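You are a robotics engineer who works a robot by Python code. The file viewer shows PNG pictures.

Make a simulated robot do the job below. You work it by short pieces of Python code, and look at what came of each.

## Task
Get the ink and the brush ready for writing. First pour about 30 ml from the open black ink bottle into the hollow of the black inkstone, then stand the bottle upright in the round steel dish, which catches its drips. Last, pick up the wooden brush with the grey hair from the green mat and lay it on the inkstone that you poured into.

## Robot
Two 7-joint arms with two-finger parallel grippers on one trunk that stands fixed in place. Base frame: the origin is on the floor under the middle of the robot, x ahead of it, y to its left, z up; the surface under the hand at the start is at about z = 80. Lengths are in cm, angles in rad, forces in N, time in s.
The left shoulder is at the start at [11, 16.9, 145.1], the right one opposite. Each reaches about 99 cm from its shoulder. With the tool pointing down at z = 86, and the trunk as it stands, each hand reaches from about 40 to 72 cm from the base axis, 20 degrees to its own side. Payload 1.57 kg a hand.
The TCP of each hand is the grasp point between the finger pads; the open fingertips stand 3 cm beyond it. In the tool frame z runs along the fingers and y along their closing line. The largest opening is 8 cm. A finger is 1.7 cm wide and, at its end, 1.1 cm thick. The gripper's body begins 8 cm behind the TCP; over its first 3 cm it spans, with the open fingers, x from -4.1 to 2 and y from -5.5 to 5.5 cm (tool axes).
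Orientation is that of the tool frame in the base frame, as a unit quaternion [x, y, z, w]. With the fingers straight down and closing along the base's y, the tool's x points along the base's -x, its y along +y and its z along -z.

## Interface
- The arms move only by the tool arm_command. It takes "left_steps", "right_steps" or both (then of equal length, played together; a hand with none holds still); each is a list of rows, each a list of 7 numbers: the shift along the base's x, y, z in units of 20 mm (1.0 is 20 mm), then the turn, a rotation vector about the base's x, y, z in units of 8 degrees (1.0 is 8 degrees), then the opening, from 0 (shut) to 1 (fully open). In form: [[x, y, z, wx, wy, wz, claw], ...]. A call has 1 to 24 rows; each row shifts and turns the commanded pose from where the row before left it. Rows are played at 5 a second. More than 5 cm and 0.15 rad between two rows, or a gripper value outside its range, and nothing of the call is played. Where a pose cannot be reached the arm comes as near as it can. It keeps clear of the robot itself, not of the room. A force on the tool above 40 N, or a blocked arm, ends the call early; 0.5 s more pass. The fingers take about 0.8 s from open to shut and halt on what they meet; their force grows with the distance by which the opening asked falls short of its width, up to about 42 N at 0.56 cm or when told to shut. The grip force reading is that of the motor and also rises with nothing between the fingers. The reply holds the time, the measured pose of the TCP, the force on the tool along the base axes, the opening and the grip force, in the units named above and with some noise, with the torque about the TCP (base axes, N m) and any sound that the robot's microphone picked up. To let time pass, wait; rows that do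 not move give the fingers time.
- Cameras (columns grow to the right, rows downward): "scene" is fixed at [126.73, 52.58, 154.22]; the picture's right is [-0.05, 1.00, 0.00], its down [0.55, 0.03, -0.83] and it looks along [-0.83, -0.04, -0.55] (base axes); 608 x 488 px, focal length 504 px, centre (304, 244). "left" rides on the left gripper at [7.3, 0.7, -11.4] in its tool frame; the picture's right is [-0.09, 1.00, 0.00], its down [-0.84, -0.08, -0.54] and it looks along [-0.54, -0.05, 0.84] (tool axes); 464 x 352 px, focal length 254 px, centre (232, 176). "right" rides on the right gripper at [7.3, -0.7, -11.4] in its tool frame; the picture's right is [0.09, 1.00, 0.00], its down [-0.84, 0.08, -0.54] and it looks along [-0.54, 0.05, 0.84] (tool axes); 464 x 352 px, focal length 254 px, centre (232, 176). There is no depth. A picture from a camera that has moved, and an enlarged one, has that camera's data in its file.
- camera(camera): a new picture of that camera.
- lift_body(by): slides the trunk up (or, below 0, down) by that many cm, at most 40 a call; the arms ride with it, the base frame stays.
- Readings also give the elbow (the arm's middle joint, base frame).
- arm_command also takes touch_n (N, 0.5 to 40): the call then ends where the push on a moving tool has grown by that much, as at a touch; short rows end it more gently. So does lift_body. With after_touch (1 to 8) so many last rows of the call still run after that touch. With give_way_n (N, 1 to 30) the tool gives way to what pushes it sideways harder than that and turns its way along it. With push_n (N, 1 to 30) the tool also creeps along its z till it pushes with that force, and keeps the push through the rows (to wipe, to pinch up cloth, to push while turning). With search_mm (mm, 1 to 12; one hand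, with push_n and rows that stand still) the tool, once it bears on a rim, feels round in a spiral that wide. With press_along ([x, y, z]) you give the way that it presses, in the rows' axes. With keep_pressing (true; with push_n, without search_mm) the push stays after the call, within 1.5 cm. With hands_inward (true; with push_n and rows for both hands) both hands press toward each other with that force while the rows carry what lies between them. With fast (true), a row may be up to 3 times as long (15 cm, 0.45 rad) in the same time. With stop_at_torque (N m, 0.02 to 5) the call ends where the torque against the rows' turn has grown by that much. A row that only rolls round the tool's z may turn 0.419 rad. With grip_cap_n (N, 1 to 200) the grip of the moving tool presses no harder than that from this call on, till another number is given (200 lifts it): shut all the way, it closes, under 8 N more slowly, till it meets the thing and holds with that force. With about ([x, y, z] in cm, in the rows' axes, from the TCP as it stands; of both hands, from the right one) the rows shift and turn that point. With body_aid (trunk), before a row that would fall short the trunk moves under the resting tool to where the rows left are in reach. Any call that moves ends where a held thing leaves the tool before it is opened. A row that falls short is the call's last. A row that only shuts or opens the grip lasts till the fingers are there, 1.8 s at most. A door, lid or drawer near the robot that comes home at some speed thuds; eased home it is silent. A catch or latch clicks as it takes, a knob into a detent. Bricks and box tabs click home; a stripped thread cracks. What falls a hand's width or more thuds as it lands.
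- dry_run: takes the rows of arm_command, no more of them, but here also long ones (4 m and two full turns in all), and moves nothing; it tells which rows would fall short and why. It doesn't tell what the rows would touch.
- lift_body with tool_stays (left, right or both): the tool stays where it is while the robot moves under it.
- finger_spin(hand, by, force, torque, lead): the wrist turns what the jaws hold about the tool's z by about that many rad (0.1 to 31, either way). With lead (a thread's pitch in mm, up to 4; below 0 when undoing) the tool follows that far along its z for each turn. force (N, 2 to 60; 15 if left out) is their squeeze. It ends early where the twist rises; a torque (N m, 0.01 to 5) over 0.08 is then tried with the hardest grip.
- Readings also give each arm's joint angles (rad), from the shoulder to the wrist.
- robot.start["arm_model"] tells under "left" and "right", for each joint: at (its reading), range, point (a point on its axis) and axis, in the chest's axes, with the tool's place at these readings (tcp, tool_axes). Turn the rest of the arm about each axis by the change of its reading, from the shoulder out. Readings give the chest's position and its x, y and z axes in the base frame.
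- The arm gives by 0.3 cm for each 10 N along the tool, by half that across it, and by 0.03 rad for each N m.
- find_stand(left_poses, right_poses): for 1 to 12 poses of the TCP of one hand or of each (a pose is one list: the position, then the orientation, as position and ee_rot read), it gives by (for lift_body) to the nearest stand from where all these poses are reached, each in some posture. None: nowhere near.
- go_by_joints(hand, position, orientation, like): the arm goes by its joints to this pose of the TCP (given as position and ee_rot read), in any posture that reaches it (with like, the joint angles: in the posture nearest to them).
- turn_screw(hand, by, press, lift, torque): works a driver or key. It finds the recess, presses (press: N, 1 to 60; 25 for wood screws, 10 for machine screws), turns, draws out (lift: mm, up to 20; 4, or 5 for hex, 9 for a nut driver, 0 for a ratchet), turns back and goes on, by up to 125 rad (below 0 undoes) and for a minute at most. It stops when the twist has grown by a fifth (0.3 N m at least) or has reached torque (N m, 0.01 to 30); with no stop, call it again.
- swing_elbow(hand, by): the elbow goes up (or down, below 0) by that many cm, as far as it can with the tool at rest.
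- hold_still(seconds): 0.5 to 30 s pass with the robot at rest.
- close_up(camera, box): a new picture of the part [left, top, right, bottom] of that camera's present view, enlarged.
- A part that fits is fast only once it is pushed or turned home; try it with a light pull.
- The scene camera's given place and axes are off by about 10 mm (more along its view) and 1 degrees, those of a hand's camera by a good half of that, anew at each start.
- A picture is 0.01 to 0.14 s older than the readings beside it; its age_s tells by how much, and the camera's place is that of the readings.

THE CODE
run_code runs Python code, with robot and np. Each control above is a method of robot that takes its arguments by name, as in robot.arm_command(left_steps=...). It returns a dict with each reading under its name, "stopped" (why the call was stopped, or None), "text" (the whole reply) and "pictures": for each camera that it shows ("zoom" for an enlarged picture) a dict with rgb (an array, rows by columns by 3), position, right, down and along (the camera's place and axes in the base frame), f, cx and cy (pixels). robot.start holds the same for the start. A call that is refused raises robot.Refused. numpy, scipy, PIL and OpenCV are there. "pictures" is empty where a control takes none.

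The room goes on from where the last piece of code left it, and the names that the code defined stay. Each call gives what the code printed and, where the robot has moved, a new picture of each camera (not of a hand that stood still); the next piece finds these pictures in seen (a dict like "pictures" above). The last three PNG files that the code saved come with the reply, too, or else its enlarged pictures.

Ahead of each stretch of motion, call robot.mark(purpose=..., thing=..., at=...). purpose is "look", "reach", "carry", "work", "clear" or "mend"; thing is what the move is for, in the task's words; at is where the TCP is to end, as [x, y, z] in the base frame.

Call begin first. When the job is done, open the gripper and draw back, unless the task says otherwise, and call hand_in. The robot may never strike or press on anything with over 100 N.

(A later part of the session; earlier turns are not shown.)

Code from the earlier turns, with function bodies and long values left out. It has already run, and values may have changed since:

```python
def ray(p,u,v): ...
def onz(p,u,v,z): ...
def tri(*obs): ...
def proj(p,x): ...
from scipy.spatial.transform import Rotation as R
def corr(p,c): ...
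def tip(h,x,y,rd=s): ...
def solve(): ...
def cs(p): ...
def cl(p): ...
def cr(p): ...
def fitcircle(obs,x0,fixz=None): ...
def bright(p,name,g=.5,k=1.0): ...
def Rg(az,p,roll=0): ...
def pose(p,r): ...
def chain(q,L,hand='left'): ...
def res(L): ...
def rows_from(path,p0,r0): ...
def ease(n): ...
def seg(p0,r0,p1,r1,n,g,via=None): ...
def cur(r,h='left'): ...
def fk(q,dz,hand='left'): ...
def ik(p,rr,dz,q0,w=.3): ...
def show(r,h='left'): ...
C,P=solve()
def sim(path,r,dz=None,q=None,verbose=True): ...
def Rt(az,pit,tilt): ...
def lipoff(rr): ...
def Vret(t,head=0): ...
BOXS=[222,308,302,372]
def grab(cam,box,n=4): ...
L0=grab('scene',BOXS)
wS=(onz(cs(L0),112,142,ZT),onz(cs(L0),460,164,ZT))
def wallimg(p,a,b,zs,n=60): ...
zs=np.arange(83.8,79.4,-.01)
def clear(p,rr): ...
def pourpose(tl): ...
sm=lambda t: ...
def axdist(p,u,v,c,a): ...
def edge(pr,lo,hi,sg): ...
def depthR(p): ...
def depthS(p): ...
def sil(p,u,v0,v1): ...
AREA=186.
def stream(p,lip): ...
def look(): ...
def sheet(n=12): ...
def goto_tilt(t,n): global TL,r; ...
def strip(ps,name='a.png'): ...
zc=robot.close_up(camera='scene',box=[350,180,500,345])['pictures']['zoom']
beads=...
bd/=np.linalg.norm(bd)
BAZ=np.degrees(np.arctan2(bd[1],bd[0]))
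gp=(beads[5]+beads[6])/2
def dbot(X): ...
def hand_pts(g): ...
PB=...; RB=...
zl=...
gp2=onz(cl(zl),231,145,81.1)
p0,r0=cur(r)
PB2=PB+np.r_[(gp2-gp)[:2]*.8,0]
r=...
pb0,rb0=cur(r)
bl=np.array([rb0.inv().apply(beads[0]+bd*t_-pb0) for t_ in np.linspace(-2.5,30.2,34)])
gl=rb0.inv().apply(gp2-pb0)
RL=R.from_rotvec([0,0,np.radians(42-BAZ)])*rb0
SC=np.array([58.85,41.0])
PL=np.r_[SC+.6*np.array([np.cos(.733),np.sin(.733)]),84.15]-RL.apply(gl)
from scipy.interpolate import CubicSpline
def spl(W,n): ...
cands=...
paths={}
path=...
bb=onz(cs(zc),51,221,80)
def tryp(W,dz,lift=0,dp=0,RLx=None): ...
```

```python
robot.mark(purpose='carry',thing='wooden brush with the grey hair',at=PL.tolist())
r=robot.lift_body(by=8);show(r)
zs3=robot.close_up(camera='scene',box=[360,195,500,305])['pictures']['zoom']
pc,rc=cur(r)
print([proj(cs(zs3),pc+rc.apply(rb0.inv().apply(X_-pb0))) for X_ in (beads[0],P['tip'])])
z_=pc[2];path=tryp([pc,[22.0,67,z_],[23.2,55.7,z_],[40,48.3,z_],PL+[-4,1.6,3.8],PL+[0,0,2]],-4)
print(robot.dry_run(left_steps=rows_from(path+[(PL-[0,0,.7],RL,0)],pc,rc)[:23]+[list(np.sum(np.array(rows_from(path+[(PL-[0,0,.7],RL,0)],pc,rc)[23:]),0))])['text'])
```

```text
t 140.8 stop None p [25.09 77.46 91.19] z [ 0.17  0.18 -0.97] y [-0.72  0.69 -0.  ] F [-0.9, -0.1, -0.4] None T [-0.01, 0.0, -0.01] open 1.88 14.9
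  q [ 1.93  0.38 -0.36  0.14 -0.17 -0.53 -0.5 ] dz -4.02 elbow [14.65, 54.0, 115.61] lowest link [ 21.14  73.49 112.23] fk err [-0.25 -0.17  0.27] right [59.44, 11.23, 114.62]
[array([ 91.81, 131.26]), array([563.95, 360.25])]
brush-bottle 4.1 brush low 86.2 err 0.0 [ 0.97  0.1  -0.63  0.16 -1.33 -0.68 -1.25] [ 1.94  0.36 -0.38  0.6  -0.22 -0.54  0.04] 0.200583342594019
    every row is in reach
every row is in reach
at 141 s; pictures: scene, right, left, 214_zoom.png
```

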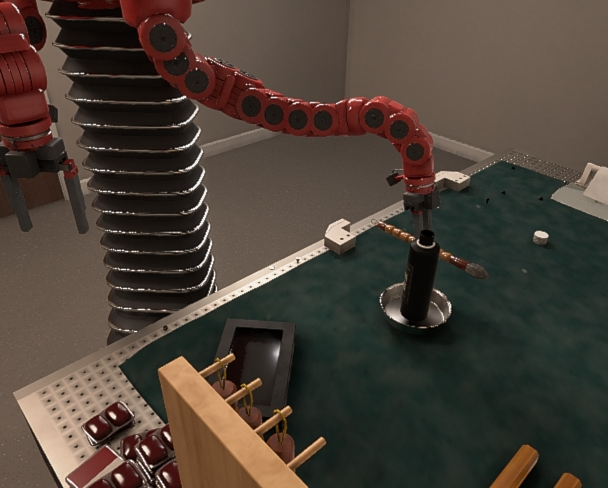

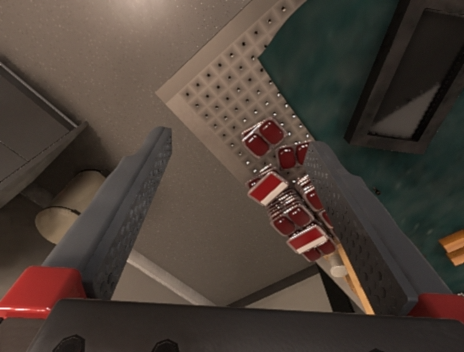

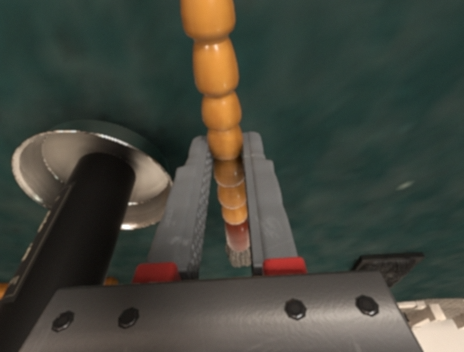

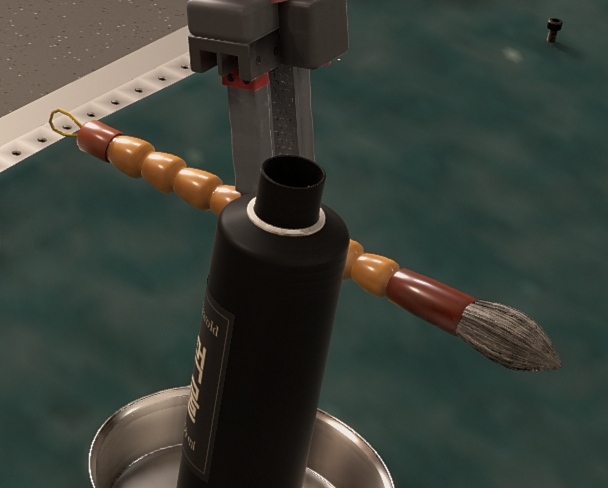

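```python
r=robot.arm_command(left_steps=rows_from(path,pc,rc));show(r)
zs4=robot.close_up(camera='scene',box=[190,290,350,430])['pictures']['zoom'];bright(zs4,'a.png',.7,1.3)
pc,rc=cur(r)
print([proj(cs(zs4),pc+rc.apply(rb0.inv().apply(X_-pb0))) for X_ in (beads[0],P['tip'])])
zr4=robot.close_up(camera='right',box=[300,0,464,170])['pictures']['zoom'];bright(zr4,'b.png',.7,1.3)
print([proj(cr(zr4),pc+rc.apply(rb0.inv().apply(X_-pb0))) for X_ in (beads[0],P['tip'])])
```

```text
t 146.1 stop None p [59.   40.84 88.37] z [ 0.18  0.17 -0.97] y [-0.67  0.75  0.  ] F [0.3, -0.4, -0.1] None T [-0.03, 0.0, -0.04] open 1.88 14.5
  q [ 0.95  0.18 -0.53  0.33 -0.95 -0.58  0.  ] dz -3.99 elbow [39.64, 23.97, 109.66] lowest link [ 34.46  21.59 108.61] fk err [-0.44  0.24  0.35] right [59.47, 11.24, 114.68]
[array([109.47,  85.99]), array([438.06, 420.25])]
[array([349.84,   8.28]), array([449.12, 350.88])]
at 146 s; pictures: scene, left, a.png, b.png
```

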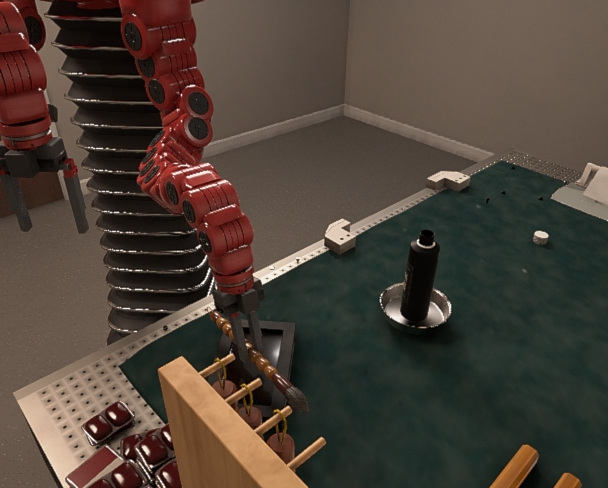

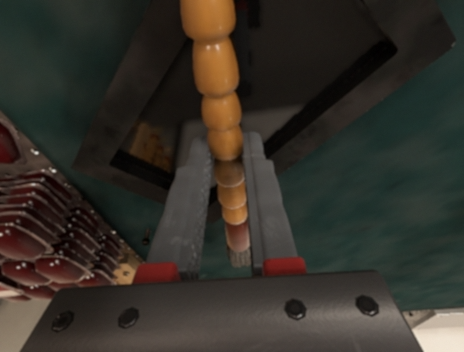

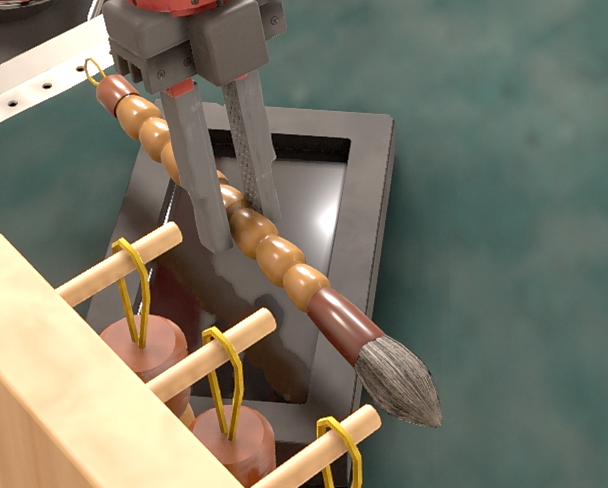

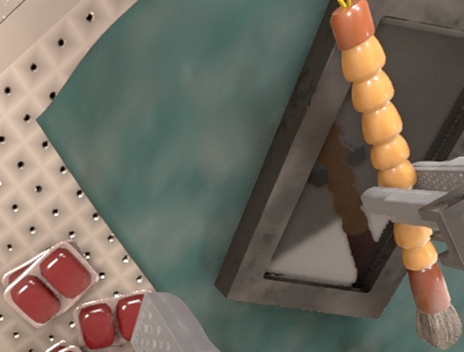

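```python
rows=[[0,0,-v_/2,0,0,0,0] for v_ in [.3,.45,.4,.25]+[.1]*13]
r=robot.arm_command(left_steps=rows,touch_n=2.5);show(r)
zs4=robot.close_up(camera='scene',box=[190,290,350,430])['pictures']['zoom'];bright(zs4,'a.png',.7,1.3)
zr4=robot.close_up(camera='right',box=[300,0,464,170])['pictures']['zoom'];bright(zr4,'b.png',.7,1.3)
```

```text
t 149.3 stop stopped in row 13 (left hand): the force on the tool changed by as much as was asked; the commanded pose now lies on the row's line, as far along as the tool got p [58.89 40.81 86.37] z [ 0.18  0.17 -0.97] y [-0.67  0.75  0.  ] F [0.4, 0.5, -0.5] None T [-0.03, 0.02, -0.02] open 1.88 14.9
  q [ 0.96  0.17 -0.52  0.33 -0.93 -0.56  0.02] dz -3.99 elbow [39.29, 23.94, 108.65] lowest link [ 54.53  37.34 107.62] fk err [-0.33  0.12  0.5 ] right [59.47, 11.24, 114.68]
at 149 s; pictures: scene, left, a.png, b.png
```

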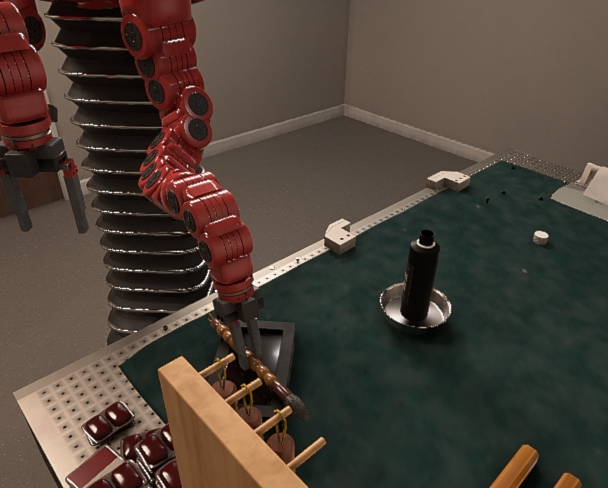

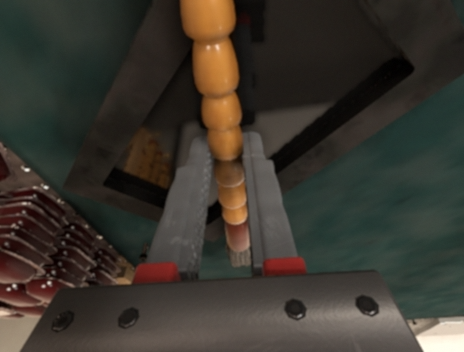

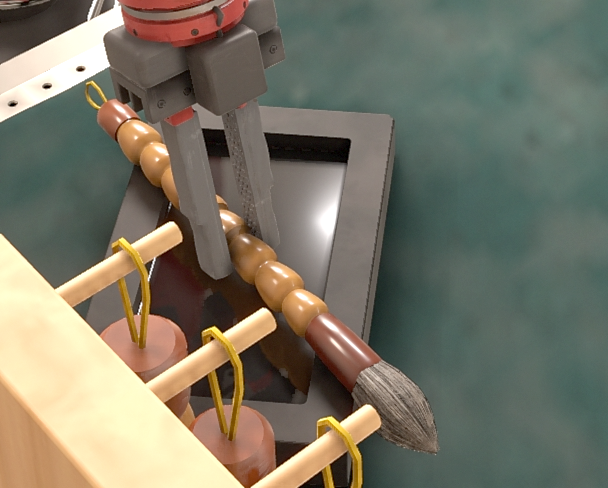

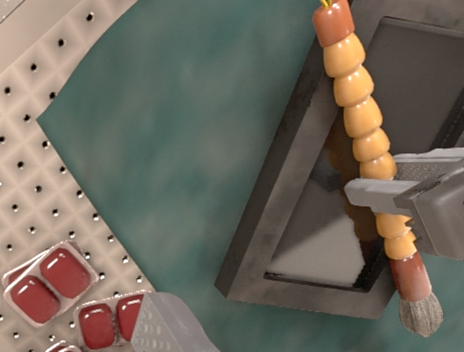

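```python
p0,r0=cur(r);pe=p0+[-2.5,-1,14];Re=Rg(40,64)
robot.mark(purpose='clear',thing='wooden brush with the grey hair',at=pe.tolist())
r=robot.arm_command(left_steps=[[0,0,0,0,0,0,g_] for g_ in (.27,.33,.42)]);show(r)
zs5=robot.close_up(camera='scene',box=[190,290,350,430])['pictures']['zoom'];bright(zs5,'a.png',.7,1.3)
p0,r0=cur(r)
up=[(pp,rr,min(1,.42+.07*(i+1))) for i,(pp,rr,_) in enumerate(seg(p0,r0,pe,Re,10,1,via=p0+[-.5,-.5,8]))]
print(robot.dry_run(left_steps=rows_from(up,p0,r0))['text'])
```

```text
t 150.2 stop None p [58.89 40.79 86.37] z [ 0.18  0.16 -0.97] y [-0.66  0.75  0.  ] F [-0.2, 0.4, 0.1] [-0.16, -0.04, -0.19] T [0.0, 0.04, 0.0] open 3.38 0.1
  q [ 0.96  0.17 -0.51  0.32 -0.92 -0.56  0.02] dz -3.99 elbow [39.6, 24.16, 108.76] lowest link [ 54.52  37.38 107.37] fk err [-0.55  0.04  0.19] right [59.47, 11.23, 114.68]
every row is in reach
at 150 s; pictures: scene, left, a.png
```

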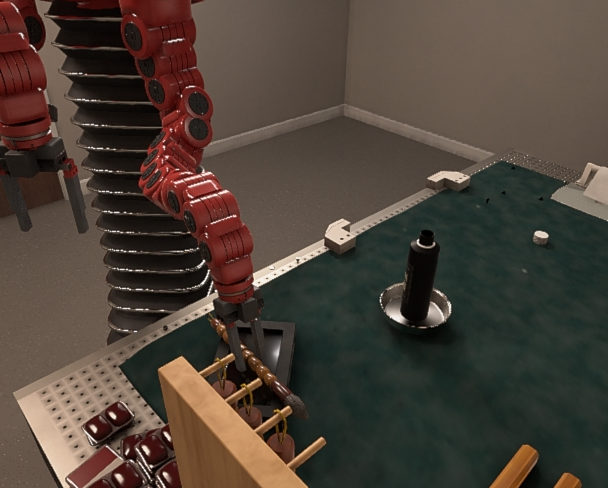

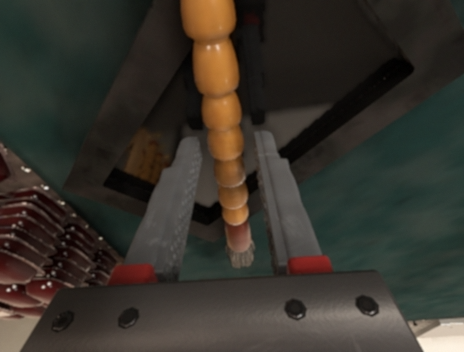

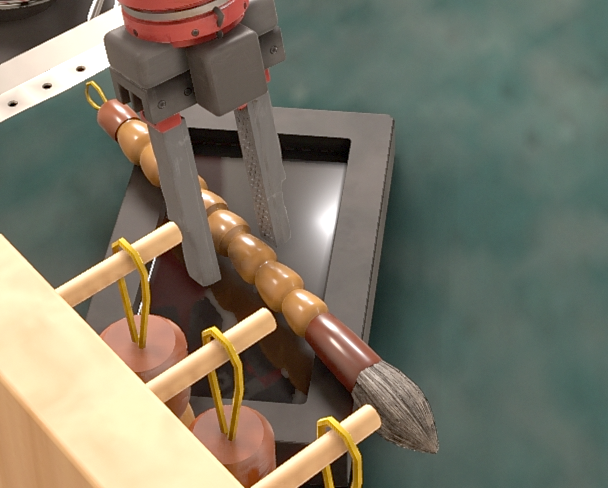

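```python
r=robot.arm_command(left_steps=rows_from(up,p0,r0));show(r)
r=robot.hold_still(seconds=2)
f1=robot.close_up(camera='scene',box=[190,290,350,430])['pictures']['zoom'];bright(f1,'a.png',.7,1.3)
f2=robot.close_up(camera='scene',box=[290,210,500,400])['pictures']['zoom'];bright(f2,'b.png',.7,1.3)
pS=robot.close_up(camera='scene',box=BOXS)['pictures']['zoom']
def depthS2(p):
    pr=np.nanmean(wallimg(cs(p),wS[0]*.4+wS[1]*.6,wS[0]*.1+wS[1]*.9,zs,60),1)
    return (edge(pr,235,420,1)[0]-edge(pr,30,130,-1)[0])*.005
print('ml added',(depthS2(L0)-depthS2(pS))*AREA)
```

```text
t 152.6 stop None p [ 56.38  39.7  100.46] z [ 0.34  0.29 -0.9 ] y [-0.64  0.76 -0.  ] F [-0.5, -0.5, -0.3] None T [0.0, 0.01, -0.02] open 7.79 0.0
  q [ 0.55  0.19 -0.51  0.52 -1.2  -0.64 -0.34] dz -3.99 elbow [39.5, 16.91, 114.14] lowest link [ 29.68  14.42 109.57] fk err [-0.32  0.11  0.25] right [59.45, 11.19, 114.68]
ml added 34.261785774610125
at 155 s; pictures: scene, left, a.png, b.png
```

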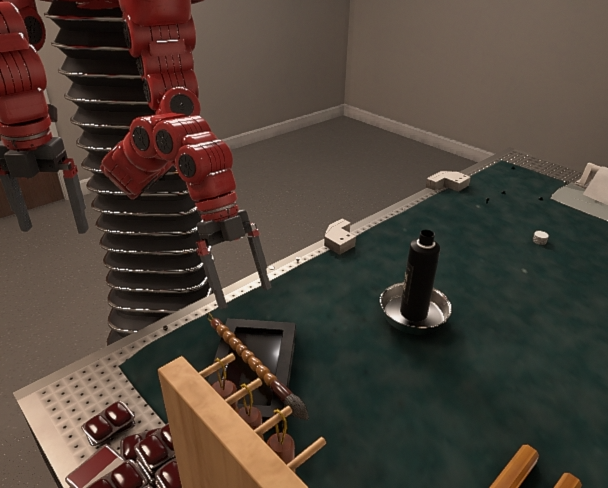

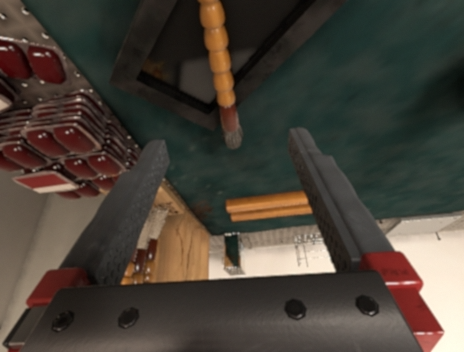

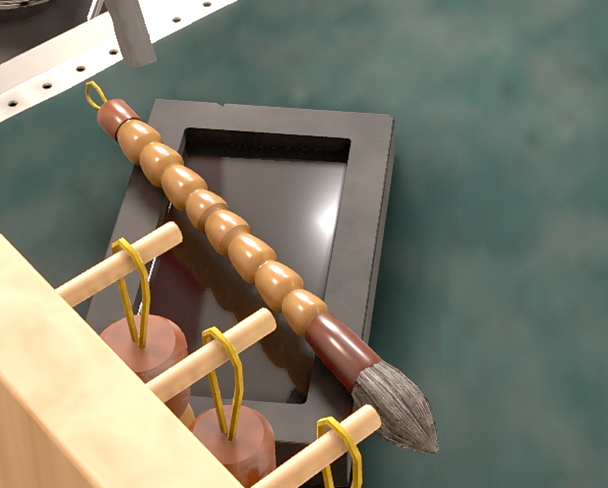

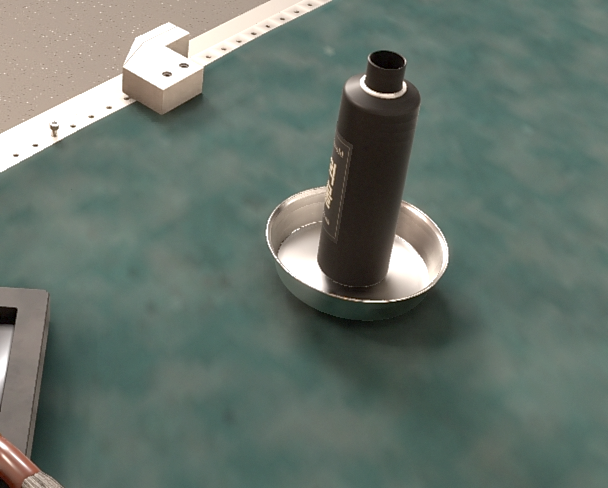

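Request:
hand_in()

```text
Handed in.
```

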